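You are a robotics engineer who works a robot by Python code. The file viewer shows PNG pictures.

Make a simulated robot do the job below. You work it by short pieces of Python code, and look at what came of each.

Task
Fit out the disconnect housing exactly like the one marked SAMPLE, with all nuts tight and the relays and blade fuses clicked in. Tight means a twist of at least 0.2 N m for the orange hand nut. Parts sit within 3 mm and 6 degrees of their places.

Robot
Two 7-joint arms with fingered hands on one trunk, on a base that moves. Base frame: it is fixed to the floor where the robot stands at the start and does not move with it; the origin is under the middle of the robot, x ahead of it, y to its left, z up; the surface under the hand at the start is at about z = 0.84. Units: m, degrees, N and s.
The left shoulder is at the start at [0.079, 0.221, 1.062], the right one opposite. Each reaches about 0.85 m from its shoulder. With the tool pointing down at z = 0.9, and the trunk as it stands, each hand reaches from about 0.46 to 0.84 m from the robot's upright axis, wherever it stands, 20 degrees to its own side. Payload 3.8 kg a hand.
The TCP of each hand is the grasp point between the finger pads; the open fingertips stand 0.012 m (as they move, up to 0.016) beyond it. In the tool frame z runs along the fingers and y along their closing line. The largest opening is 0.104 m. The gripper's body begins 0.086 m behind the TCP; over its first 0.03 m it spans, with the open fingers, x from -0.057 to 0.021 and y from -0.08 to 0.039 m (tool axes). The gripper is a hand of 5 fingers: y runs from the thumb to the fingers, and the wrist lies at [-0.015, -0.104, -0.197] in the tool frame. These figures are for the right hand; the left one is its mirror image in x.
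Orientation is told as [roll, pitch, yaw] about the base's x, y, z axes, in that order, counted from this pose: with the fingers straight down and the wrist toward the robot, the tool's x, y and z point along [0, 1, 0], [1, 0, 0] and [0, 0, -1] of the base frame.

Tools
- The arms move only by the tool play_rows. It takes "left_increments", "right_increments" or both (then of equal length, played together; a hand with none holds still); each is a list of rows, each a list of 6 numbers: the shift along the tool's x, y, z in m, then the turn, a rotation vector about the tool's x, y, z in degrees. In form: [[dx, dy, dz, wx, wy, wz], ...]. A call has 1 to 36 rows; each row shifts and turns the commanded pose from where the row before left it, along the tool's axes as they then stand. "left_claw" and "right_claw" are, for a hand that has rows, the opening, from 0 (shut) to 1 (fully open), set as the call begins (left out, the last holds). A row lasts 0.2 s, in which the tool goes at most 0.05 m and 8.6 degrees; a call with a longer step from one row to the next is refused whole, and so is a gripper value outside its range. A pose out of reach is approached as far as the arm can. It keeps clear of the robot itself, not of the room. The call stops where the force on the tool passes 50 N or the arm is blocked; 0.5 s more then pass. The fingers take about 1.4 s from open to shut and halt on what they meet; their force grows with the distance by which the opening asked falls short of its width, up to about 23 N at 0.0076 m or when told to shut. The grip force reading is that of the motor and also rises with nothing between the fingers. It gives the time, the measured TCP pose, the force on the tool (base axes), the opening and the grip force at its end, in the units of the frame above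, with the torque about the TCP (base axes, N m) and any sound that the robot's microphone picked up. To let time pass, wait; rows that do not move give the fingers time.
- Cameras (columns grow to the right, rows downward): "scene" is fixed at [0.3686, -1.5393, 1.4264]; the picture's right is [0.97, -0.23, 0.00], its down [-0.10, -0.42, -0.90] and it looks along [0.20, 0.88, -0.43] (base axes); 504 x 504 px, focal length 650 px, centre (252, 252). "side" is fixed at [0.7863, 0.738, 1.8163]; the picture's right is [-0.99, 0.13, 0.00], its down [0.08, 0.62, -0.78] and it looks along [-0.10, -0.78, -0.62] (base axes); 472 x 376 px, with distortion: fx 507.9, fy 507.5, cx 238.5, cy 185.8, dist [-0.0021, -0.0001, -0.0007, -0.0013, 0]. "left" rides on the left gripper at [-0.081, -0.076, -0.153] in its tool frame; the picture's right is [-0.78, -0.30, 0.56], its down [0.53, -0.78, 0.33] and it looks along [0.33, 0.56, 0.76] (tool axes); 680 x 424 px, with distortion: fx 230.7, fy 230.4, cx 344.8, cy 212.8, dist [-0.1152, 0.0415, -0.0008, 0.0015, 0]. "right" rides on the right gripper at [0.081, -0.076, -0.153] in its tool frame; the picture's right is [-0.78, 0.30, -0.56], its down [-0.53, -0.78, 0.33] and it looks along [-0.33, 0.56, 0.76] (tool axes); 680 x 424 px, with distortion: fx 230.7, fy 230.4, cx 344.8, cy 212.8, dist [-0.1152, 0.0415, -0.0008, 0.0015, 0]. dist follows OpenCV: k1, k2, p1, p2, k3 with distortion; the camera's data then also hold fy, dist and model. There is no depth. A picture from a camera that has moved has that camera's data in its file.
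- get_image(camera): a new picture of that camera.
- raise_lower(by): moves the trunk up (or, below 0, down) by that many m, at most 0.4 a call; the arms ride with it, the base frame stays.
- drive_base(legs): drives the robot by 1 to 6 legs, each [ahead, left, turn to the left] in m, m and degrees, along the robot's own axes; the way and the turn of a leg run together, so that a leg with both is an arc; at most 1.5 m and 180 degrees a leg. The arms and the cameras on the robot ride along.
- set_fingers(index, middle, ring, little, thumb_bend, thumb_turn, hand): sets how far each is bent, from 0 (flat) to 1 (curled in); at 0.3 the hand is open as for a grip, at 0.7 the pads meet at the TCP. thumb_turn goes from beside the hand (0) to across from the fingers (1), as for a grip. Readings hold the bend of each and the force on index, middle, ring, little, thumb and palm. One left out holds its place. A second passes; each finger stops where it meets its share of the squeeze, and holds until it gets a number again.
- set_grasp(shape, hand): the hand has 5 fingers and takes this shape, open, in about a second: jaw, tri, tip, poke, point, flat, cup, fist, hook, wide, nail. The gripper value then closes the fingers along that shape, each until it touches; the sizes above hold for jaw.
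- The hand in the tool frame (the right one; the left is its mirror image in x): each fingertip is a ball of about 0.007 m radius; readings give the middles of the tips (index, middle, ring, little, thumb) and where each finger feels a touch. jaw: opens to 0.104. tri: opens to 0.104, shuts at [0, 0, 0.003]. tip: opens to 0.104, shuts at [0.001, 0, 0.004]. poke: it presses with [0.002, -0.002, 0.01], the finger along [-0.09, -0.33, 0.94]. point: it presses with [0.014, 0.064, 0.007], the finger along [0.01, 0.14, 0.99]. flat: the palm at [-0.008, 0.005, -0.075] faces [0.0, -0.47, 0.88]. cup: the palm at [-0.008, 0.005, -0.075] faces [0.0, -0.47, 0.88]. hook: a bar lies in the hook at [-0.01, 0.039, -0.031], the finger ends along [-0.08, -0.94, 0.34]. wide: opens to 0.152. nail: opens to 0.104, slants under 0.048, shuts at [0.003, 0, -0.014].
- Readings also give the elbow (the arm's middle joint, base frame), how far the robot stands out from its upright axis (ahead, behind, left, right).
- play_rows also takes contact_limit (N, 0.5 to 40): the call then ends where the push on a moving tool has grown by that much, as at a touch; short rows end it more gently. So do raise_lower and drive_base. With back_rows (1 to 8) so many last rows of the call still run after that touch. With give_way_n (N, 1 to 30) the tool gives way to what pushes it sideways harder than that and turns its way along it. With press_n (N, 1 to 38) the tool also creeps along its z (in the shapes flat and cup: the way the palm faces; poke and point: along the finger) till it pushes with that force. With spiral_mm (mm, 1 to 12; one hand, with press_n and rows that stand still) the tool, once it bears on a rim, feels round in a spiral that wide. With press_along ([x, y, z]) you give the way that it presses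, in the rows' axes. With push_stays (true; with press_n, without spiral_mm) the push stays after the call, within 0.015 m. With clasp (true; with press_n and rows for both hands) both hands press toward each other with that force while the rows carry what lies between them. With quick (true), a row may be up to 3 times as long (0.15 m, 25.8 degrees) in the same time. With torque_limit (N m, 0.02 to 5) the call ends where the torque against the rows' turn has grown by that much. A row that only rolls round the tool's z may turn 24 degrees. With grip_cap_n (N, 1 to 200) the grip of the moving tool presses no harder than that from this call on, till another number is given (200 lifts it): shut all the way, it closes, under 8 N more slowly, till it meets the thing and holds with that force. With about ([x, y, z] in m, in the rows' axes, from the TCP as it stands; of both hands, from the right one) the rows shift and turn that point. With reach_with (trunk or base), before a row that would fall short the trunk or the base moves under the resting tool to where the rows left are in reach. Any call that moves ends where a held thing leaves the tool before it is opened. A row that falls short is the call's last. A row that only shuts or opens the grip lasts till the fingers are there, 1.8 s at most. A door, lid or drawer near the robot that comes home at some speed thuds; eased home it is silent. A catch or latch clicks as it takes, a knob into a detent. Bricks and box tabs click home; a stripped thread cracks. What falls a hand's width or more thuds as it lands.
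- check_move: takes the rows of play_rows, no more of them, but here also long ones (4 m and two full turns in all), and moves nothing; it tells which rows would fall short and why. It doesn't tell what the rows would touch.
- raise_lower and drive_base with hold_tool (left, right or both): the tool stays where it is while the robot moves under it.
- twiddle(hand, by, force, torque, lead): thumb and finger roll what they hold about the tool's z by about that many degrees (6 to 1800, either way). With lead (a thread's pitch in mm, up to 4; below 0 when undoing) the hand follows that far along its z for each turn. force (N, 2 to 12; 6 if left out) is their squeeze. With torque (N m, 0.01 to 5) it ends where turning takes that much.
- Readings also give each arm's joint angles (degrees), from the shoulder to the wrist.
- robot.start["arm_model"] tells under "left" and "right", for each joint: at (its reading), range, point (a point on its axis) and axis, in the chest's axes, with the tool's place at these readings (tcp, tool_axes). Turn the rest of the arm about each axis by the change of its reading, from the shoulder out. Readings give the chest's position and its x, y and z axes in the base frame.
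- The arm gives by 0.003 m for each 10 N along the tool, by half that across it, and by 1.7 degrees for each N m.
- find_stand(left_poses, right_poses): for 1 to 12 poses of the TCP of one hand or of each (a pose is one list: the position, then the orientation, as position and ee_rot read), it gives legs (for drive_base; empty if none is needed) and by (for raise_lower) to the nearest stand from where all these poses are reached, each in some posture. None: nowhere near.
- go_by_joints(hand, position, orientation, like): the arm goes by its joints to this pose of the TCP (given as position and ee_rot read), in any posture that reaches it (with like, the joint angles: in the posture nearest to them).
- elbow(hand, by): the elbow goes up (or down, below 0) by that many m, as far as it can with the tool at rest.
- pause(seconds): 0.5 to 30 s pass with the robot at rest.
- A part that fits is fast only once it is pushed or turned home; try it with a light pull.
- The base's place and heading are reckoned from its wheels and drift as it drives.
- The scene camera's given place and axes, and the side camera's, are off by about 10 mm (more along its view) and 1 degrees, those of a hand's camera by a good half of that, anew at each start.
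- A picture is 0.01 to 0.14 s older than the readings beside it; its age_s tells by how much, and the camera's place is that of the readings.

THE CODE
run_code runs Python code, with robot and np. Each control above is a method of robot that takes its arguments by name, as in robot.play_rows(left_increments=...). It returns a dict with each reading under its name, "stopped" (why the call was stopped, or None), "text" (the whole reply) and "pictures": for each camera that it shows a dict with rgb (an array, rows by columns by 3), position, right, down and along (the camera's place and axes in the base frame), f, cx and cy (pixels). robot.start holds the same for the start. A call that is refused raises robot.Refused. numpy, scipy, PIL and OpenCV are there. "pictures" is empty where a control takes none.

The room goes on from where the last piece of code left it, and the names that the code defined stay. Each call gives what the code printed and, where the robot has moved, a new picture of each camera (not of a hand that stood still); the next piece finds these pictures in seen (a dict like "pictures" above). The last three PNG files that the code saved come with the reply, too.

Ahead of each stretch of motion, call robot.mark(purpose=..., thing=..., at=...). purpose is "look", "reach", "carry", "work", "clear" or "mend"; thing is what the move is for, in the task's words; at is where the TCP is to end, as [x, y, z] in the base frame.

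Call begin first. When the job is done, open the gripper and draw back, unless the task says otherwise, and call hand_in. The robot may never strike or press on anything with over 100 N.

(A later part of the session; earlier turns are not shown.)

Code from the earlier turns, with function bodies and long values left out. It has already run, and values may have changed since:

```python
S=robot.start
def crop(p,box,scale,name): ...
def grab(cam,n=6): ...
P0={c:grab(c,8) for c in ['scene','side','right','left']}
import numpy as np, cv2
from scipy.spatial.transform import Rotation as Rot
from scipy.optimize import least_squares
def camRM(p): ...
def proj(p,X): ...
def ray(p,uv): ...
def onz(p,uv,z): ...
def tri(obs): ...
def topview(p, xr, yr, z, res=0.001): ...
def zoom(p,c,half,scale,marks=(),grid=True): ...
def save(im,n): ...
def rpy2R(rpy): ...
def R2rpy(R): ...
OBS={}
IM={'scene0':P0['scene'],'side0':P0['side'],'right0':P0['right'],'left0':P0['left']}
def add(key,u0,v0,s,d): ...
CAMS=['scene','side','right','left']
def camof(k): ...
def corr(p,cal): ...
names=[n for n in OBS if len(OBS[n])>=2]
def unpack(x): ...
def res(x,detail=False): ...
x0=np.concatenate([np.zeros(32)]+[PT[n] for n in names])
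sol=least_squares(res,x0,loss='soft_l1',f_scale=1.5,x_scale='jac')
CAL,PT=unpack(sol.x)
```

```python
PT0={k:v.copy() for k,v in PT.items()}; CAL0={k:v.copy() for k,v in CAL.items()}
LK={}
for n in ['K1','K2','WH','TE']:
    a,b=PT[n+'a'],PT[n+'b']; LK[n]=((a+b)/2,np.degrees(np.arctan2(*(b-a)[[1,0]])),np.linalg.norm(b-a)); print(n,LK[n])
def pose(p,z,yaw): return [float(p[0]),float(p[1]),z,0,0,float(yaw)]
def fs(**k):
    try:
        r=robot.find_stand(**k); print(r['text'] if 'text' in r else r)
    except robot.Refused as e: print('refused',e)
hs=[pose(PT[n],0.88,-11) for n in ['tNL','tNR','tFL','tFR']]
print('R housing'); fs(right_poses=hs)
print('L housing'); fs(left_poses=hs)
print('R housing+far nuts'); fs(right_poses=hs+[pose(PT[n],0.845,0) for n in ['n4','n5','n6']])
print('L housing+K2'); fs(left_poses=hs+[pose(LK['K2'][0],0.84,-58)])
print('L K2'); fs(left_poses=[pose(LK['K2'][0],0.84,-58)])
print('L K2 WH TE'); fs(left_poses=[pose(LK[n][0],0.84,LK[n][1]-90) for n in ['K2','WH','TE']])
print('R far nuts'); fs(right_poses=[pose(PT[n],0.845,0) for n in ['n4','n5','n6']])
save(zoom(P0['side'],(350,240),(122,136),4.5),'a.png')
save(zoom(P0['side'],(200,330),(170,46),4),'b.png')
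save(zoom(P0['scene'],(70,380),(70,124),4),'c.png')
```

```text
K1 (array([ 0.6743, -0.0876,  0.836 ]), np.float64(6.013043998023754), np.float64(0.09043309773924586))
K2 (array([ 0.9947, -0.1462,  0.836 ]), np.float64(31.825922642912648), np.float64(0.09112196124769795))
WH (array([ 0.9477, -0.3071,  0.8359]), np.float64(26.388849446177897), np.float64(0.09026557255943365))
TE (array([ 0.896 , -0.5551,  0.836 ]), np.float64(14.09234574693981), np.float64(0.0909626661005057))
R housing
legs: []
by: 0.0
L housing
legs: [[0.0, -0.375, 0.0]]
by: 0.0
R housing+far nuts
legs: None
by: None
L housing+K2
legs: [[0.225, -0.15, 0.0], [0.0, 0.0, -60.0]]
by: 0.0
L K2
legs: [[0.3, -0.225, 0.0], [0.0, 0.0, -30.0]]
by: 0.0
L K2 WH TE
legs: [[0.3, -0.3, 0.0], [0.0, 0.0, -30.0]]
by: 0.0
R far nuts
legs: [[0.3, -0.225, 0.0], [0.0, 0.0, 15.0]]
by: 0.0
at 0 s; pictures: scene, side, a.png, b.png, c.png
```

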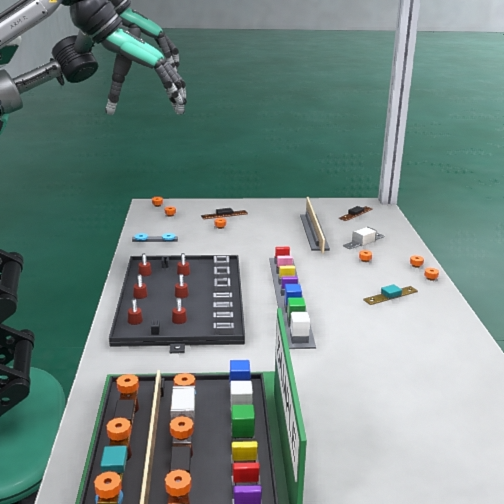

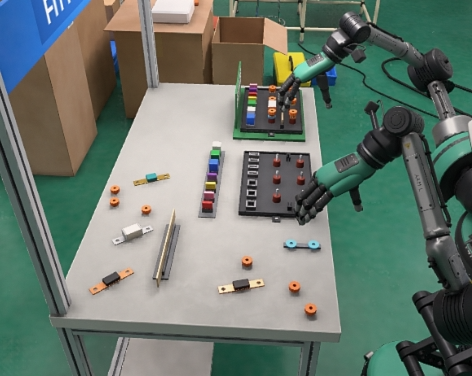

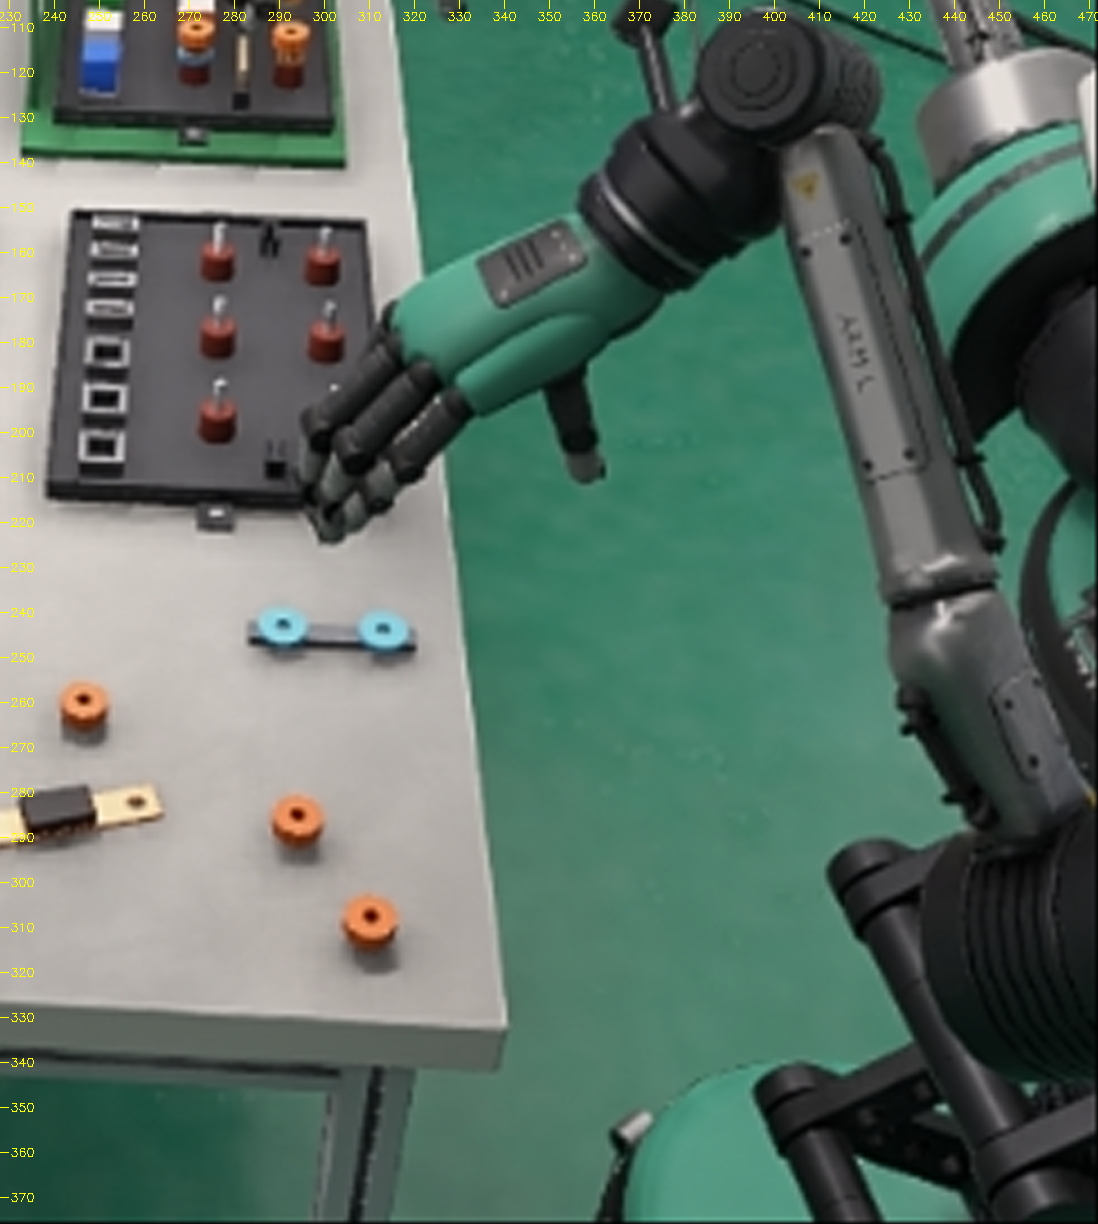

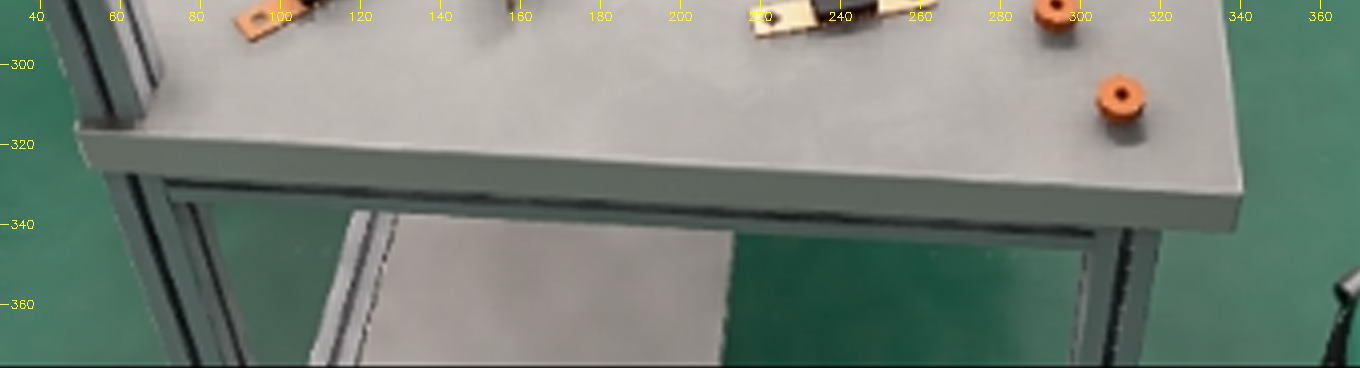

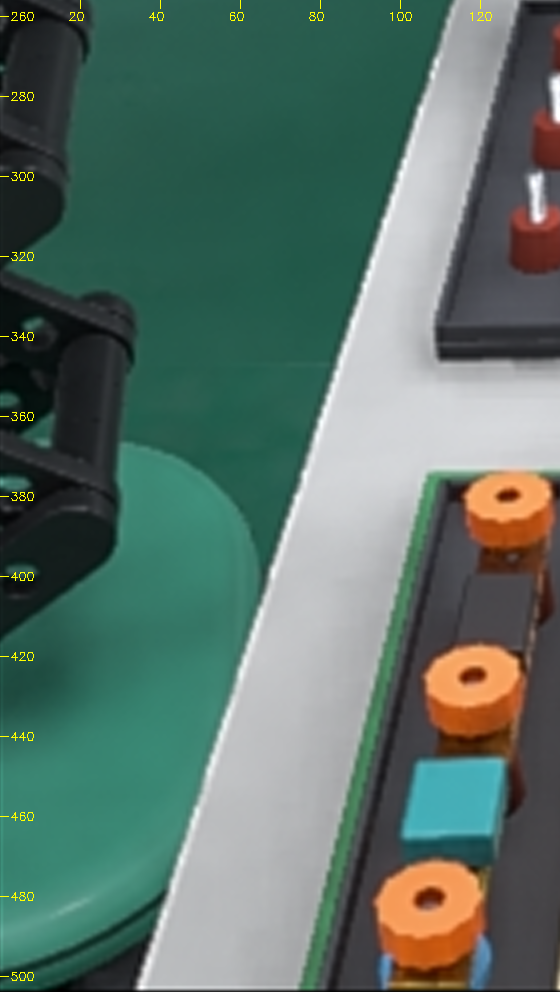

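```python
C0={c:corr(P0[c],CAL[c]) for c in CAMS}
ZT=0.833
print('table corner NL',onz(C0['scene'],(131.9,198.3),ZT),onz(C0['side'],(228+507/4.5,104+1027/4.5),ZT))
print('near edge',onz(C0['scene'],(33.5,503),ZT),onz(C0['scene'],(113,256),ZT),onz(C0['side'],(228+388/4.5,104),ZT))
print('corner NR',onz(C0['side'],(60+1140/4.5,50+170/4.5),ZT),'FR',onz(C0['side'],(60+395/4.5,50+170/4.5),ZT),'FL',onz(C0['side'],(30+76/4,284+122/4),ZT))
# knees: left ends
print('lower knee',tri([(C0['scene'],np.array([26,337.])),(C0['side'],np.array([228+795/4.5,104+1095/4.5]))]))
print('upper knee',tri([(C0['scene'],np.array([14,262.])),(C0['side'],np.array([228+870/4.5,104+875/4.5]))]))
for z in (0.25,0.3,0.35): print('base front',z,onz(C0['left'],(545,357),z),onz(C0['right'],(105,335),z),onz(C0['right'],(122,380),z),onz(C0['side'],(367,365),z))
for z in (0.79,0.75): print('leg',onz(C0['side'],(228+412/4.5,104+1070/4.5),z),onz(C0['side'],(228+330/4.5,104+1085/4.5),z))
for z in (0.15,0.2,0.25): print('shelf',z,onz(C0['side'],(30+732/4,284+232/4),z),onz(C0['side'],(30+722/4,284+362/4),z),onz(C0['side'],(30+352/4,284+212/4),z))
lib2='''
class Arm:
    def __init__(s,m):
        s.q0=np.radians(m['at']); s.lo,s.hi=np.radians(np.array(m['range'])).T
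        s.p=np.array(m['point']); s.a=np.array(m['axis']); s.a/=np.linalg.norm(s.a,axis=1)[:,None]
        s.t=np.array(m['tcp']); U,_,Vt=np.linalg.svd(np.array(m['tool_axes']).T); s.R=U@Vt
        s.K=[np.array([[0,-a[2],a[1]],[a[2],0,-a[0]],[-a[1],a[0],0]]) for a in s.a]
    def fk(s,q):
        R=np.eye(3); t=np.zeros(3); P=[]; A=[]
        for i in range(7):
            P.append(R@s.p[i]+t); A.append(R@s.a[i]); d=q[i]-s.q0[i]
            Ri=np.eye(3)+np.sin(d)*s.K[i]+(1-np.cos(d))*s.K[i]@s.K[i]
            t=t+R@(s.p[i]-Ri@s.p[i]); R=R@Ri
        return R@s.t+t,R@s.R,np.array(P),np.array(A)
    def ik(s,p,R,q,it=60,margin=0.05):
        q=q.copy(); mid=(s.lo+s.hi)/2; rg=(s.hi-s.lo)/2
        for k in range(it):
            t,Rt,P,A=s.fk(q); e=np.r_[p-t,0.3*Rot.from_matrix(R@Rt.T).as_rotvec()]
            if np.linalg.norm(e)<2e-4: break
            J=np.r_[np.cross(A,t-P).T,0.3*A.T]
            act=np.ones(7,bool)
            for _ in range(3):
                Jm=J*act; dq=Jm.T@np.linalg.solve(Jm@Jm.T+4e-4*np.eye(6),e)
                bad=((q>=s.hi-margin-1e-6)&(dq>0))|((q<=s.lo+margin+1e-6)&(dq<0))
                if not bad.any(): break
                act&=~bad
            dq*=min(1,0.3/(np.abs(dq).max()+1e-9)); q=np.clip(q+dq,s.lo+margin,s.hi-margin)
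        return q,np.linalg.norm(e)
'''
open('lib2.py','w').write(lib2); exec(lib2)
ARM={h:Arm(S['arm_model'][h]) for h in('left','right')}
CH_p=np.array(S['chest position']); CH_R=np.array(S['chest axes']).T
for h in ARM:
    t,R,Pj,A=ARM[h].fk(ARM[h].q0); print(h,CH_R@t+CH_p,R2rpy(CH_R@R)); print(Pj@CH_R.T+CH_p)
    W=Pj[5]; print(np.linalg.norm(Pj[3]-Pj[1]),np.linalg.norm(Pj[5]-Pj[3]))
    print([ (e,round(np.linalg.norm((lambda P:P[5]-P[1])(ARM[h].fk(np.r_[ARM[h].q0[:3],np.radians(e),ARM[h].q0[4:]])[2])),3)) for e in (2,10,20,30,40,60,120,144)])
```

```text
table corner NL [0.4634 0.0695 0.833 ] [0.4646 0.0764 0.833 ]
near edge [ 0.2669 -0.9253  0.833 ] [ 0.3962 -0.268   0.833 ] [ 0.2628 -0.9665  0.833 ]
corner NR [ 0.2328 -1.0997  0.833 ] FR [ 0.9116 -1.1769  0.833 ] FL [ 1.1336 -0.0576  0.833 ]
lower knee (array([ 0.1778, -0.0572,  0.5283]), array([ 2.9966,  0.9833,  3.5682, -1.1254]))
upper knee (array([ 0.1775, -0.0648,  0.7417]), array([ 2.7494,  1.1202,  3.1992, -1.2698]))
base front 0.25 [ 0.2504 -0.0817  0.25  ] [ 0.2433 -0.1347  0.25  ] [ 0.1533 -0.2559  0.25  ] [ 0.2149 -0.1762  0.25  ]
base front 0.3 [ 0.2589 -0.0809  0.3   ] [ 0.25   -0.1421  0.3   ] [ 0.1642 -0.2576  0.3   ] [ 0.2335 -0.1469  0.3   ]
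base front 0.35 [ 0.2674 -0.08    0.35  ] [ 0.2567 -0.1494  0.35  ] [ 0.1751 -0.2593  0.35  ] [ 0.2521 -0.1177  0.35  ]
leg [0.5071 0.0669 0.79  ] [0.5518 0.0704 0.79  ]
leg [0.4957 0.0407 0.75  ] [0.5422 0.0442 0.75  ]
shelf 0.15 [ 0.7291 -0.4036  0.15  ] [ 0.7505 -0.2694  0.15  ] [ 1.0881 -0.4713  0.15  ]
shelf 0.2 [ 0.7312 -0.3692  0.2   ] [ 0.752  -0.2391  0.2   ] [ 1.0794 -0.4349  0.2   ]
shelf 0.25 [ 0.7333 -0.3349  0.25  ] [ 0.7534 -0.2088  0.25  ] [ 1.0707 -0.3985  0.25  ]
left [0.5131 0.0233 1.1713] [-0.007   0.0292  0.036 ]
[[0.0794 0.1511 1.0627]
 [0.0794 0.2201 1.0627]
 [0.1592 0.247  1.0867]
 [0.3479 0.2864 1.1608]
 [0.3857 0.2135 1.2325]
 [0.4088 0.0383 1.3686]
 [0.4418 0.0383 1.3246]]
0.29351446301673106 0.3293247940863244
[(2, np.float64(0.621)), (10, np.float64(0.623)), (20, np.float64(0.621)), (30, np.float64(0.614)), (40, np.float64(0.603)), (60, np.float64(0.567)), (120, np.float64(0.363)), (144, np.float64(0.25))]
right [ 0.4646 -0.3746  1.1729] [0.0099 0.0181 0.0106]
[[ 0.0794 -0.1531  1.0627]
 [ 0.0794 -0.2221  1.0626]
 [ 0.0759 -0.3014  1.0998]
 [ 0.0918 -0.48    1.2023]
 [ 0.1794 -0.4684  1.2661]
 [ 0.3602 -0.3897  1.3703]
 [ 0.3933 -0.3896  1.3263]]
0.2935545434838303 0.3293227747970067
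[(2, np.float64(0.621)), (10, np.float64(0.623)), (20, np.float64(0.621)), (30, np.float64(0.614)), (40, np.float64(0.603)), (60, np.float64(0.567)), (120, np.float64(0.363)), (144, np.float64(0.25))]
at 0 s; pictures: none, as the robot has not moved
```

```python
ST=dict(S)
def cur(h,st=None):
    st=st or ST
    return np.array(st[h+'_position']),rpy2R(st[h+'_ee_rot'])
def mkrows(p0,Ra,poses):
    rows=[]; p=np.array(p0); R=Ra
    for (p1,R1) in poses:
        rows.append([float(v) for v in np.r_[R.T@(np.array(p1)-p),np.degrees(Rot.from_matrix(R.T@R1).as_rotvec())]]); p=np.array(p1); R=R1
    return rows
def Rz(yaw): return rpy2R([0,0,yaw])
def chk(h,poses):
    p,R=cur(h)
    try:
        r=robot.check_move(**{h+'_increments':mkrows(p,R,poses)})
        return r
    except robot.Refused as e: return {'text':'refused '+str(e)}
for x in (0.3,0.36,0.42,0.78,0.82,0.88,0.95):
    r=chk('right',[([0.55,-0.25,0.95],Rz(0)),([x,-0.22,0.85],Rz(0))]); print(x,r['text'])
print(r.keys())
```

```text
0.3 right hand would fall short: row 2 (row 2: joint 4 at its end (1 is at the shoulder); short by 0.142 m and 0.0 degrees; the last pose is in reach with the trunk moved by 0.2 m; with reach_with the robot looks for a place from which the rows are in reach)
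right fingertips at the last pose, as now bent (base frame): [[0.357, -0.215, 0.848], [0.358, -0.232, 0.847], [0.358, -0.249, 0.851], [0.356, -0.264, 0.87], [0.24, -0.221, 0.849]]
0.36 right hand would fall short: row 2 (row 2: joint 4 at its end (1 is at the shoulder); short by 0.084 m and 0.0 degrees; the last pose is in reach with the trunk moved by 0.15 m; with reach_with the robot looks for a place from which the rows are in reach)
right fingertips at the last pose, as now bent (base frame): [[0.417, -0.215, 0.848], [0.418, -0.232, 0.847], [0.418, -0.249, 0.851], [0.416, -0.264, 0.87], [0.3, -0.221, 0.849]]
0.42 right hand would fall short: row 2 (row 2: joint 4 at its end (1 is at the shoulder); short by 0.019 m and 0.0 degrees; the last pose is in reach with the trunk moved by 0.05 m; with reach_with the robot looks for a place from which the rows are in reach)
right fingertips at the last pose, as now bent (base frame): [[0.477, -0.215, 0.848], [0.478, -0.232, 0.847], [0.478, -0.249, 0.851], [0.476, -0.264, 0.87], [0.36, -0.221, 0.849]]
0.78 right hand would fall short: row 2 (row 2: joint 1, 2 at its end (1 is at the shoulder); short by 0.035 m and 0.0 degrees; another posture of the arm reaches the last pose; with reach_with the robot looks for a place from which the rows are in reach)
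right fingertips at the last pose, as now bent (base frame): [[0.837, -0.215, 0.848], [0.838, -0.232, 0.847], [0.838, -0.249, 0.851], [0.836, -0.264, 0.87], [0.72, -0.221, 0.849]]
0.82 right hand would fall short: row 2 (row 2: joint 1, 2 at its end (1 is at the shoulder); short by 0.074 m and 0.0 degrees; the last pose is in reach with the trunk moved by -0.05 m; with reach_with the robot looks for a place from which the rows are in reach)
right fingertips at the last pose, as now bent (base frame): [[0.877, -0.215, 0.848], [0.878, -0.232, 0.847], [0.878, -0.249, 0.851], [0.876, -0.264, 0.87], [0.76, -0.221, 0.849]]
0.88 right hand would fall short: row 2 (row 2: joint 1, 2 at its end (1 is at the shoulder); short by 0.133 m and 0.0 degrees; no clear posture reaches the last pose from here; it does with the base 0.1 m ahead and 0.0 to the left and the trunk moved by -0.15; with reach_with the robot looks for a place from which the rows are in reach)
right fingertips at the last pose, as now bent (base frame): [[0.937, -0.215, 0.848], [0.938, -0.232, 0.847], [0.938, -0.249, 0.851], [0.936, -0.264, 0.87], [0.82, -0.221, 0.849]]
0.95 right hand would fall short: row 2 (row 2: joint 1, 2 at its end (1 is at the shoulder); short by 0.202 m and 0.0 degrees; no clear posture reaches the last pose from here; it does with the base 0.2 m ahead and 0.0 to the left; with reach_with the robot looks for a place from which the rows are in reach)
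right fingertips at the last pose, as now bent (base frame): [[1.007, -0.215, 0.848], [1.008, -0.232, 0.847], [1.008, -0.249, 0.851], [1.006, -0.264, 0.87], [0.89, -0.221, 0.849]]
dict_keys(['stopped', 'text', 'right hand would fall short', 'right fingertips at the last pose, as now bent (base frame)', 'pictures'])
at 0 s; pictures: scene, side
```

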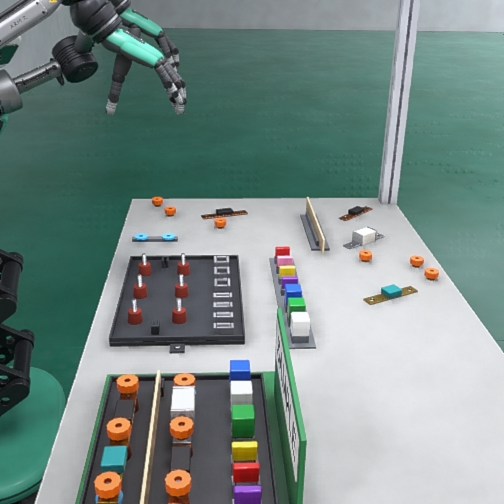

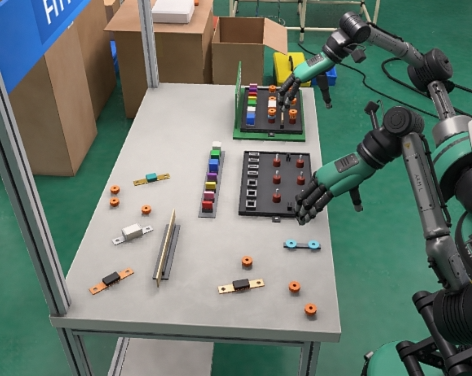

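```python
import time
TO=np.array([0.464,0.073,0]); TA=-11.0
def rz(a): return Rot.from_euler('z',a,degrees=True).as_matrix()
def T2W(p): return rz(TA)@np.asarray(p,float)+TO
def W2T(p): return rz(-TA)@(np.asarray(p,float)-TO)
TP={n:W2T(v) for n,v in PT.items()}
for n in ['K1','K2','WH','TE']: TP[n]=W2T(LK[n][0])
TP['B']=(TP['BtL']+TP['BtR'])/2
print({n:TP[n].round(4).tolist() for n in TP})
def seq(stand,items):
    ub,vb,hd=stand; out=[]
    for (p,z,yaw) in items:
        q=rz(-hd)@(np.array([p[0],p[1],0])-[ub,vb,0]); q[2]=z; out.append((q,Rz(yaw-hd)))
    return out
def mid(a,b): return (TP[a]+TP[b])/2
def pp(a,ya,za,b,yb,zb): return [(a,0.93,ya),(a,za,ya),(a,0.93,ya),(b,0.93,yb),(b,zb,yb),(b,0.93,yb)]
tasksA={'w2':pp(TP['w2'],-80,0.846,TP['tFL'],-60,0.868),'w1':pp(TP['w1'],-80,0.846,TP['tNR'],-60,0.868),'K1':pp(TP['K1'],-73,0.844,mid('tNL','tNM'),0,0.874),
 'n1':pp(TP['n1'],0,0.848,TP['tNL'],0,0.88),'n2':pp(TP['n2'],0,0.848,TP['tFL'],0,0.88),'n3':pp(TP['n3'],0,0.848,TP['tNM'],0,0.88),'B':pp(TP['B'],0,0.868,mid('tNM','tFM'),0,0.87),
 'blue':pp(TP['blue'],0,0.873,TP['S1'],0,0.88)}
tasksB={'K2':pp(TP['K2'],-47,0.844,mid('tFM','tFR'),0,0.874),'WH':pp(TP['WH'],-53,0.85,mid('tFM','tFL'),0,0.885),'TE':pp(TP['TE'],-65,0.844,mid('tNM','tNR'),0,0.877),
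 'n6':pp(TP['n6'],-20,0.848,TP['tNR'],-10,0.88),'n5':pp(TP['n5'],-20,0.848,TP['tFR'],-10,0.88),'n4':pp(TP['n4'],-20,0.848,TP['tFM'],-10,0.88),
 'white':pp(TP['white'],0,0.873,TP['S2'],0,0.88),'red':pp(TP['red'],0,0.868,TP['S5'],0,0.88)}
def trial(stand,tasks):
    print('stand',stand)
    for n,it in tasks.items():
        poses=[(np.array([0.53,0.15,1.0]),Rz(0))]+seq(stand,it)
        t=chk('left',poses)['text'].split('\n')[0]
        q=ARM['left'].q0.copy(); el=[]; pp_,RR=cur('left')
        for (p,R) in poses:
            for s in np.linspace(0.1,1,6):
                Rs=RR@Rot.from_rotvec(s*Rot.from_matrix(RR.T@R).as_rotvec()).as_matrix()
                q,e=ARM['left'].ik(CH_R.T@(pp_+(p-pp_)*s-CH_p),CH_R.T@Rs,q)
            pp_,RR=p,R; el.append((CH_R@ARM['left'].fk(q)[2][3]+CH_p)[2])
        print(' ',n,t[:170],'| elbow z',np.round([el[2],el[5]],2),np.degrees(q).round())
trial((-0.40,-0.40,-20),tasksA)
trial((-0.24,-0.24,-60),tasksB)
```

```text
{'tNL': [0.0748, -0.448, 0.8855], 'tFL': [0.1499, -0.4479, 0.8854], 'tNM': [0.0751, -0.5378, 0.8853], 'tFM': [0.1503, -0.5377, 0.8853], 'tNR': [0.0749, -0.6273, 0.8852], 'tFR': [0.1501, -0.627, 0.8853], 'bNL': [0.0749, -0.4478, 0.8632], 'bFL': [0.1502, -0.4479, 0.863], 'bNM': [0.075, -0.5379, 0.8631], 'bFM': [0.15, -0.5375, 0.8632], 'bNR': [0.0746, -0.6271, 0.8631], 'bFR': [0.1501, -0.6263, 0.8632], 'S1': [0.2251, -0.4129, 0.8555], 'S2': [0.2249, -0.4635, 0.8556], 'S3': [0.2251, -0.513, 0.8557], 'S4': [0.225, -0.563, 0.8563], 'S5': [0.2251, -0.5972, 0.8562], 'S6': [0.2252, -0.6325, 0.8563], 'S7': [0.2254, -0.6672, 0.8562], 'cNL': [0.0393, -0.3841, 0.851], 'cFL': [0.2595, -0.3826, 0.849], 'cNR': [0.04, -0.6906, 0.8523], 'cFR': [0.2594, -0.69, 0.851], 'scR': [0.1504, -0.7051, 0.8408], 'scL': [0.1502, -0.3712, 0.8392], 'n1':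 [0.0685, -0.0495, 0.8493], 'n2': [0.1046, -0.116, 0.8493], 'n3': [0.2261, -0.1939, 0.8494], 'w1': [0.0496, -0.2685, 0.8451], 'w2': [0.1097, -0.2681, 0.845], 'n4': [0.528, -0.3777, 0.8494], 'n5': [0.6295, -0.4052, 0.8493], 'n6': [0.6426, -0.4634, 0.8493], 'TEa': [0.5027, -0.5534, 0.836], 'TEb': [0.5851, -0.5148, 0.8359], 'WHa': [0.5115, -0.3082, 0.8359], 'WHb': [0.5832, -0.2534, 0.8359], 'K2a': [0.5293, -0.1449, 0.836], 'BtL': [0.4408, -0.0987, 0.8711], 'BtR': [0.4409, -0.357, 0.8718], 'BbR': [0.4406, -0.3583, 0.8409], 'red': [0.3509, -0.3925, 0.8708], 'pink': [0.3509, -0.4368, 0.8706], 'yellow': [0.3507, -0.4823, 0.8715], 'purple': [0.3509, -0.5261, 0.871], 'blue': [0.3507, -0.5823, 0.8795], 'green': [0.3512, -0.6306, 0.8791], 'white': [0.351, -0.6816, 0.8786], 'K1a': [0.1938, -0.1308, 0.836], 'K1b': [0.2803, -0.1043, 0.836], 'K2b': [0.5962, -0.0829, 0.8359], 'BbL': [0.4421, -0.0966, 0.8391], 'K1': [0.2371, -0.1175, 0.836], 'K2': [0.5627, -0.1139, 0.836], 'WH': [0.5473, -0.2808, 0.8359], 'TE': [0.5439, -0.5341, 0.836], 'B': [0.4408, -0.2278, 0.8714]}
stand (-0.4, -0.4, -20)
  w2 every row is in reach | elbow z [1.07 1.01] [ 86.  58. -59. 114.  80. -73.  13.]
  w1 every row is in reach | elbow z [1.1  0.99] [ 92.  25. -67. 105.  63. -80.  34.]
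  K1 every row is in reach | elbow z [1.05 1.02] [  98.   36.  -72.  124.   55. -112.   95.]
  n1 left hand would fall short: row 5, 6, 7 (row 5: joint 4 at its end (1 is at the shoulder); short by 0.318 m and 0.0 degrees; another posture of the arm reaches the last p | elbow z [1.11 1.01] [  94.   45.  -68.  131.   56. -112.   92.]
  n2 every row is in reach | elbow z [1.12 0.99] [  87.   43.  -61.  118.   48. -108.   78.]
  n3 every row is in reach | elbow z [1.06 1.02] [  99.   27.  -74.  116.   54. -112.   96.]
  B every row is in reach | elbow z [1.03 1.  ] [  95.   27.  -70.  111.   49. -111.   88.]
  blue every row is in reach | elbow z [1.05 1.02] [ 94.  50. -67. 107.  52. -95.  69.]
stand (-0.24, -0.24, -60)
  K2 every row is in reach | elbow z [1.07 1.12] [ 125.   41. -101.  116.   78. -111.  129.]
  WH every row is in reach | elbow z [1.09 1.13] [ 133.   55. -105.  135.   82. -112.  134.]
  TE every row is in reach | elbow z [1.02 1.15] [ 128.   30. -102.  117.   87. -111.  141.]
  n6 every row is in reach | elbow z [1.03 1.12] [ 121.   28.  -96.  111.   76. -111.  128.]
  n5 every row is in reach | elbow z [1.03 1.08] [ 113.   38.  -89.  110.   66. -112.  115.]
  n4 every row is in reach | elbow z [1.07 1.1 ] [ 120.   52.  -94.  130.   72. -112.  121.]
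  white every row is in reach | elbow z [1.03 1.09] [ 126.   72. -100.  136.   70. -112.  116.]
  red every row is in reach | elbow z [1.08 1.08] [ 114.   47.  -91.  109.   65. -112.  114.]
at 0 s; pictures: scene, side
```

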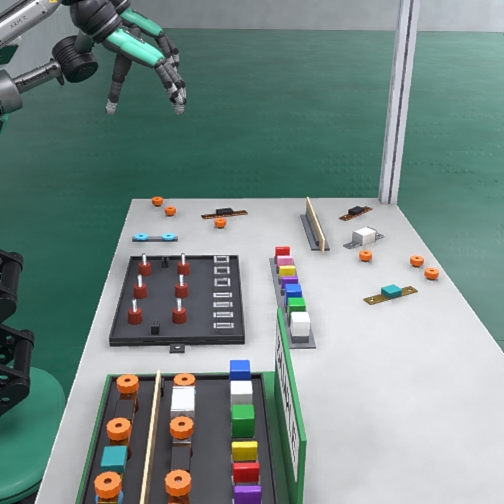

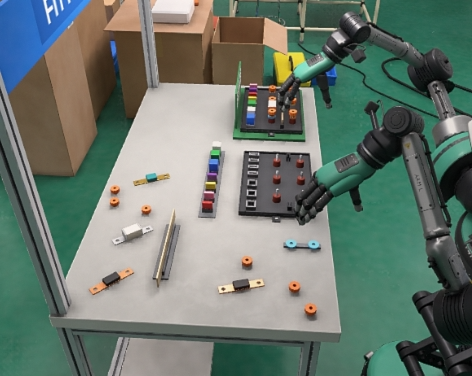

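```python
lib3='''
LOG=[]
def upd(r,show=True,h='left'):
    global ST
    for k,v in r.items():
        if k not in('pictures',): ST[k]=v
    LOG.append({k:v for k,v in r.items() if k!='pictures'})
    if show: stat(r,h)
    return r
def stat(r,h='left'):
    known=set(S.keys())
    p,R=cur(h); pt=O2T(p); rp=R2rpy(rz(-HD())@R)
    print('t',r.get('t'),'stop:',r.get('stopped'),'| T',pt.round(4),'rpy',rp.round(1),'F',(rz(-HD())@np.array(ST[h+'_ft_force'])).round(1),'M',(rz(-HD())@np.array(ST[h+'_ft_torque'])).round(2),'w',ST[h+'_width'],'g',ST[h+'_gripper_force'],'ff',ST[h+'_finger forces'])
    ex={k:v for k,v in r.items() if k not in known}
    if ex: print('   ',ex)
# odometry frame <-> table frame ; OFF=[du,dv,dyaw]: true table = rot about REF + shift of nominal
REF=np.array([0.11,-0.54,0])
def O2T(p,off=None):
    o=OFF if off is None else off
    return rz(o[2])@(W2T(p)-REF)+REF+[o[0],o[1],0]
def T2O(p,off=None):
    o=OFF if off is None else off
    return T2W(rz(-o[2])@(np.asarray(p,float)-REF-[o[0],o[1],0])+REF)
def HD(off=None):
    o=OFF if off is None else off
    return TA-o[2]
def leg_to(stand):
    x,y,h=ST['robot x, y, heading']; g=T2O([stand[0],stand[1],0]); th=stand[2]+HD()-h
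    d=(rz(-h)@(g-[x,y,0]))[:2]; t=np.radians(th)
    V=np.array([[np.sin(t),-(1-np.cos(t))],[1-np.cos(t),np.sin(t)]])/t if abs(t)>1e-6 else np.eye(2)
    a=np.linalg.solve(V,d); return [float(a[0]),float(a[1]),float(th)]
'''
open('lib3.py','w').write(lib3); exec(lib3)
OFF=np.zeros(3)
standA=(-0.42,-0.38,-20)
trial(standA,{k:tasksA[k] for k in('w1','w2','K1','n2','n1')})
lg=leg_to(standA); print(lg)
robot.mark(purpose='reach',thing='washer',at=[float(v) for v in PT['w2']])
r=upd(robot.drive_base(legs=[lg])); print(r['text'])
```

```text
stand (-0.42, -0.38, -20)
  w1 every row is in reach | elbow z [1.08 0.99] [ 94.  22. -68.  98.  63. -77.  31.]
  w2 every row is in reach | elbow z [1.06 1.  ] [ 88.  53. -60. 108.  78. -73.  12.]
  K1 every row is in reach | elbow z [1.04 1.01] [  95.   32.  -70.  118.   51. -112.   91.]
  n2 every row is in reach | elbow z [1.11 0.99] [  89.   40.  -63.  112.   47. -106.   76.]
  n1 left hand would fall short: row 5 (row 5: joint 4 at its end (1 is at the shoulder); short by 0.262 m and 0.0 degrees; another posture of the arm reaches the last pose; w | elbow z [1.12 1.01] [  94.   41.  -69.  125.   54. -111.   90.]
[0.036849280055355066, -0.22107737604643185, -31.1]
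t 2.0 stop: None | T [ 0.0728 -0.5209  1.1699] rpy [ -0.1   0.2 -19.1] F [-0.5  0.4 -0.7] M [-0.05  0.03 -0.01] w 0.1038 g 0.0 ff [0.0, 0.1, 0.1, 0.1, 0.2, 0.1]
t: 2.0
left_position: [0.4361, -0.4522, 1.1699]
left_ee_rot: [-0.1, 0.2, -30.1]
left_ft_force: [-0.4, 0.5, -0.7]
left_ft_torque: [-0.04, 0.04, -0.01]
left_width: 0.1038
left_gripper_force: 0.0
left_shape: jaw
left_bend: [0.3, 0.3, 0.3, 0.3, 0.3, 0.97]
left_finger forces: [0.0, 0.1, 0.1, 0.1, 0.2, 0.1]
left_fingertips: [[-0.0057, 0.0587, 0.0031], [0.011, 0.0588, 0.0036], [0.0281, 0.0604, -0.0003], [0.0427, 0.0576, -0.019], [-0.001, -0.059, 0.0023]]
left_joint angles: [120.8, 17.9, -56.3, 88.9, 68.1, -115.2, 60.3]
left_elbow: [0.4237, -0.1426, 1.1616]
right_position: [0.195, -0.7731, 1.1728]
right_ee_rot: [-0.1, -0.1, -29.9]
right_ft_force: [1.1, 0.3, 1.0]
right_ft_torque: [-0.02, -0.02, 0.02]
right_width: 0.1038
right_gripper_force: 0.2
right_shape: jaw
right_bend: [0.3, 0.3, 0.3, 0.3, 0.3, 0.97]
right_finger forces: [0.0, 0.1, 0.0, 0.0, 0.1, 0.0]
right_fingertips: [[0.0062, 0.0587, 0.0027], [-0.0113, 0.0592, 0.0042], [-0.0277, 0.0588, -0.0001], [-0.043, 0.0575, -0.0188], [0.0004, -0.0586, 0.0022]]
right_joint angles: [19.5, 115.2, 30.5, 98.9, 110.6, -83.4, 20.8]
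right_elbow: [-0.1825, -0.6804, 1.2007]
trunk travel left (down, up): [-0.15, 0.306]
robot x, y, heading: [-0.021, -0.2219, -29.9]
stands out: [0.589, 0.378, 0.366, 0.55]
chest position: [0.0138, -0.2375, 1.0719]
chest axes: [[0.8396, -0.4859, -0.2429], [0.5004, 0.8658, -0.0022], [0.2114, -0.1197, 0.9701]]
at 2 s; pictures: scene, right, left, side
```

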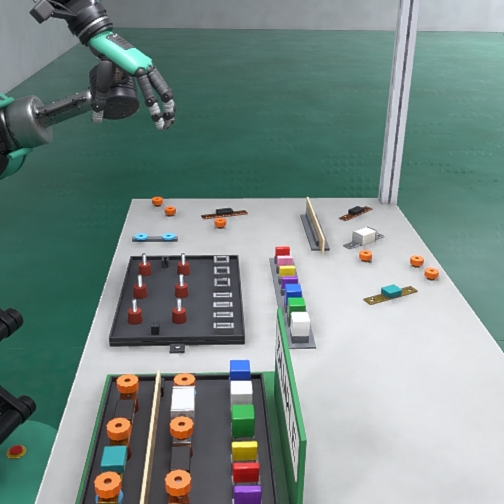

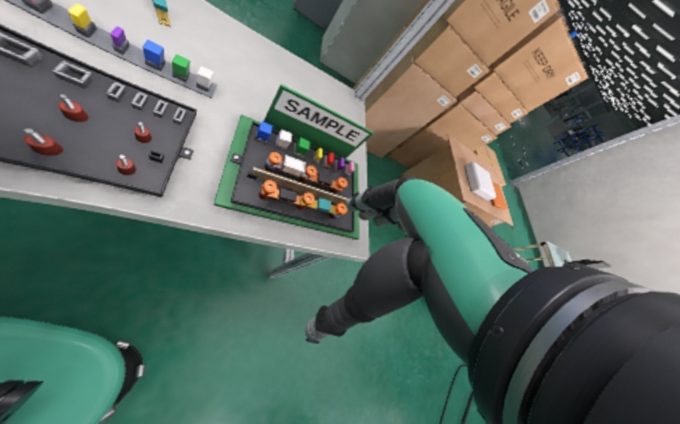

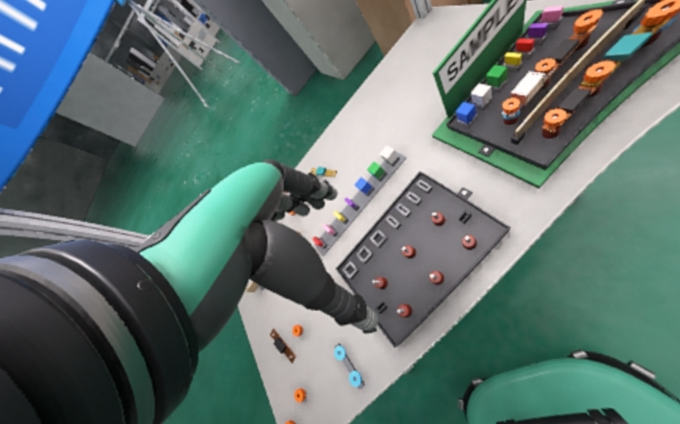

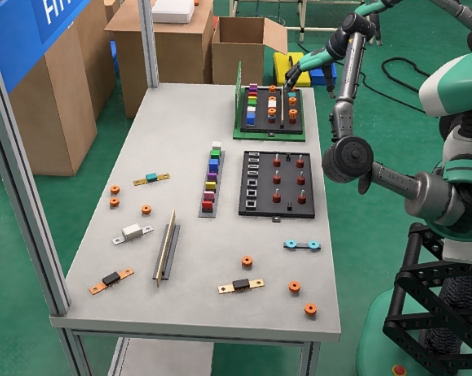

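```python
PA={c:grab(c,6) for c in CAMS}
print({c:PA[c]['sd'] for c in PA})
# check camera-place noise
for i in range(3):
    q=robot.get_image(camera='left'); q=q['pictures']['left']; print(q['position'],q['right'])
p,R=cur('left'); print(R.T@(PA['left']['position']-p))
save(zoom(PA['right'],(298,175),(75,62),9),'a.png')
save(zoom(PA['left'],(560,90),(120,90),5.5),'b.png')
save(zoom(PA['side'],(270,108),(42,32),14),'c.png')
```

```text
{'scene': np.float64(0.6628594837939711), 'side': np.float64(0.6633267252284591), 'right': np.float64(8.526437167572286), 'left': np.float64(2.806037345831877)}
[ 0.3286 -0.4849  1.3238] [-0.6455 -0.5252 -0.5545]
[ 0.3286 -0.4849  1.3238] [-0.6455 -0.5252 -0.5545]
[ 0.3286 -0.4849  1.3238] [-0.6455 -0.5252 -0.5545]
[-0.0825 -0.0771 -0.1535]
at 2 s; pictures: a.png, b.png, c.png
```

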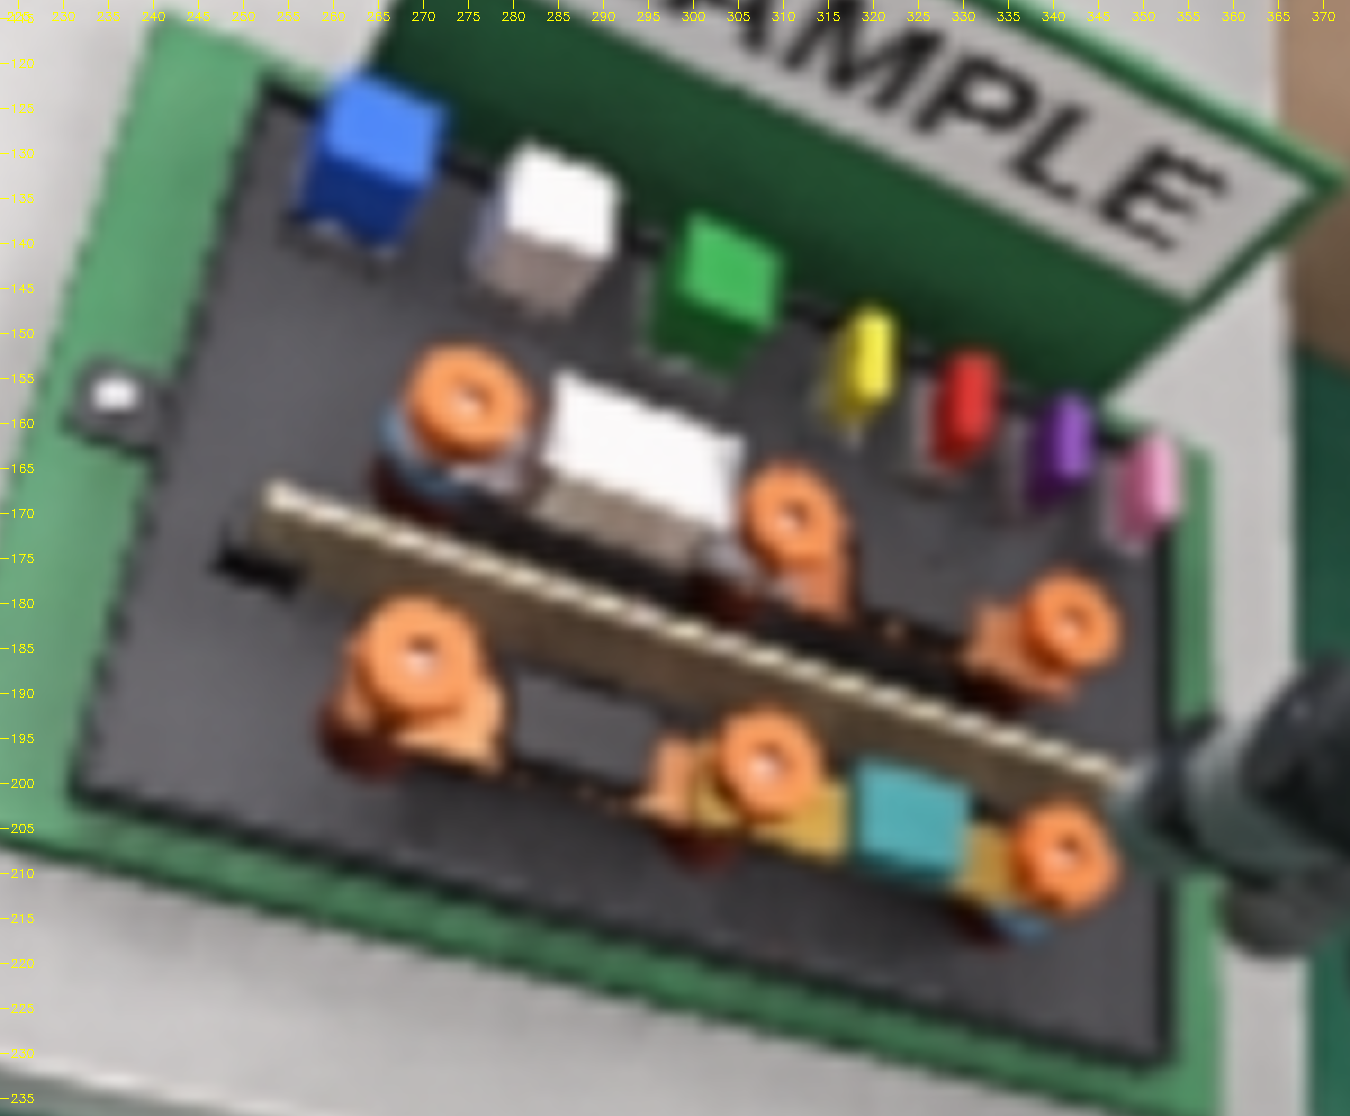

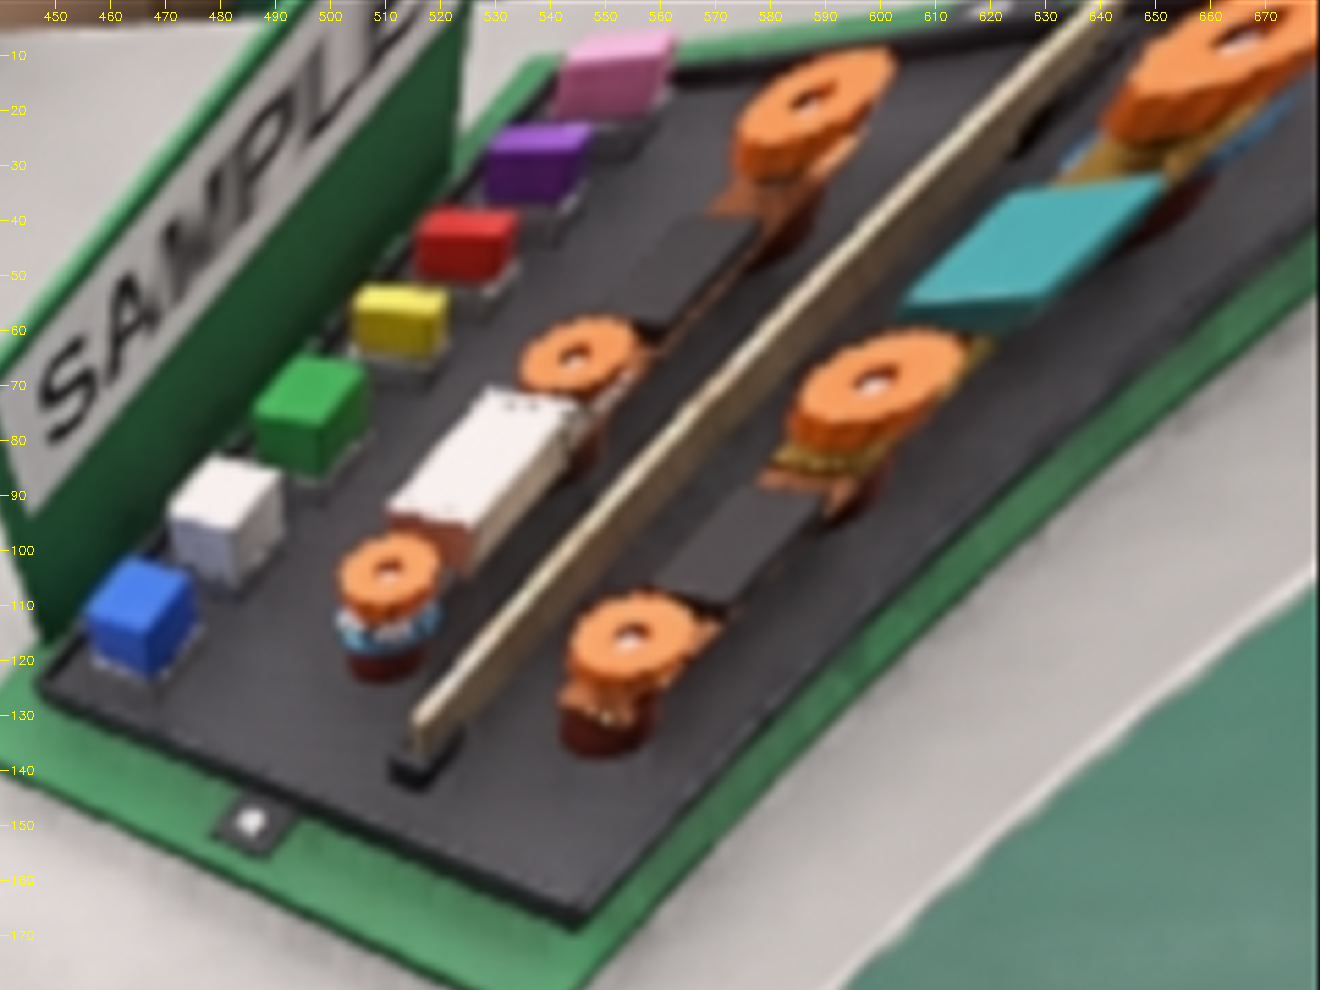

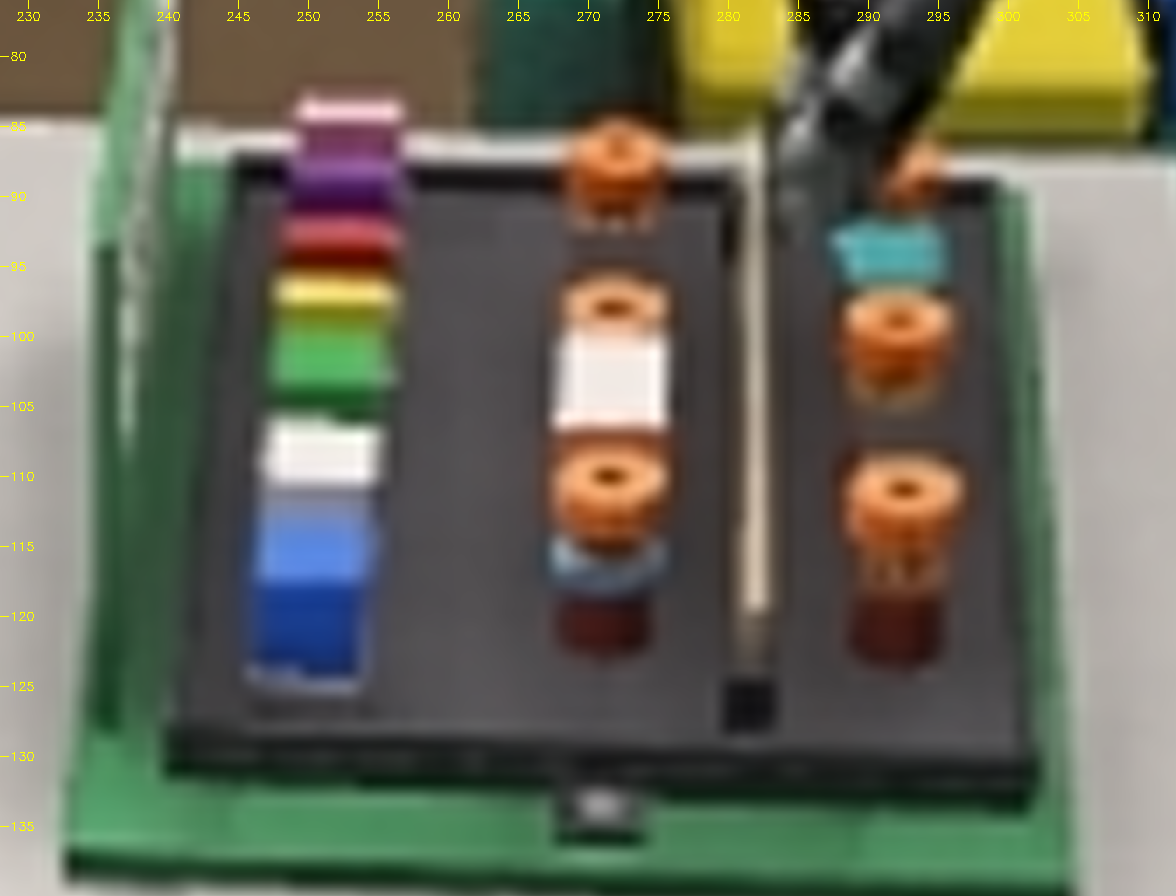

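```python
for nm,st,PP in (('start',S,P0),('startpic',S,S['pictures']),('A',ST,PA),('Aseen',ST,seen)):
    for h in ('left','right'):
        p,R=cur(h,st); print(nm,h,R.T@(PP[h]['position']-p),(camRM(PP[h])@R).ravel())
qs=[robot.get_image(camera='left')['pictures']['left'] for i in range(6)]
print([(q['age_s'],q['rgb'].mean().round(1),np.abs(q['rgb'].astype(float)-qs[-1]['rgb']).mean().round(2)) for q in qs])
g=[cv2.cvtColor(q['rgb'],cv2.COLOR_RGB2GRAY).astype(np.float32)[150:350,330:530] for q in qs]
print([np.round(cv2.phaseCorrelate(x,g[-1])[0],2) for x in g])
save(zoom(PA['left'],(410,250),(108,105),6),'a.png')
save(zoom(PA['left'],(320,370),(55,54),8),'b.png')
save(zoom(PA['right'],(112,100),(112,100),5.5),'c.png')
```

```text
start left [-0.0824 -0.0763 -0.1544] [-0.7749 -0.2965  0.5583  0.5356 -0.777   0.3308  0.3357  0.5553  0.7609]
start right [ 0.0805 -0.0777 -0.1529] [-0.7764  0.2964 -0.5562 -0.535  -0.7765  0.3329 -0.3332  0.556   0.7615]
startpic left [-0.0824 -0.0763 -0.1544] [-0.7749 -0.2965  0.5583  0.5356 -0.777   0.3308  0.3357  0.5553  0.7609]
startpic right [ 0.0805 -0.0777 -0.1529] [-0.7764  0.2964 -0.5562 -0.535  -0.7765  0.3329 -0.3332  0.556   0.7615]
A left [-0.0825 -0.0771 -0.1535] [-0.7772 -0.2931  0.5569  0.5329 -0.7772  0.3346  0.3348  0.5567  0.7602]
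A right [ 0.0816 -0.0776 -0.153 ] [-0.7766  0.2967 -0.5557 -0.5336 -0.7788  0.3299 -0.3349  0.5527  0.7631]
Aseen left [-0.0825 -0.0771 -0.1535] [-0.7772 -0.2931  0.5569  0.5329 -0.7772  0.3346  0.3348  0.5567  0.7602]
Aseen right [ 0.0816 -0.0776 -0.153 ] [-0.7766  0.2967 -0.5557 -0.5336 -0.7788  0.3299 -0.3349  0.5527  0.7631]
[(0.046, np.float64(104.8), np.float64(1.08)), (0.046, np.float64(93.8), np.float64(11.81)), (0.046, np.float64(98.1), np.float64(7.52)), (0.046, np.float64(105.7), np.float64(0.8)), (0.046, np.float64(110.1), np.float64(4.55)), (0.046, np.float64(105.6), np.float64(0.0))]
[array([0.  , 0.01]), array([-0.01,  0.01]), array([0.01, 0.01]), array([-0.  ,  0.01]), array([ 0., -0.]), array([0., 0.])]
at 2 s; pictures: a.png, b.png, c.png
```

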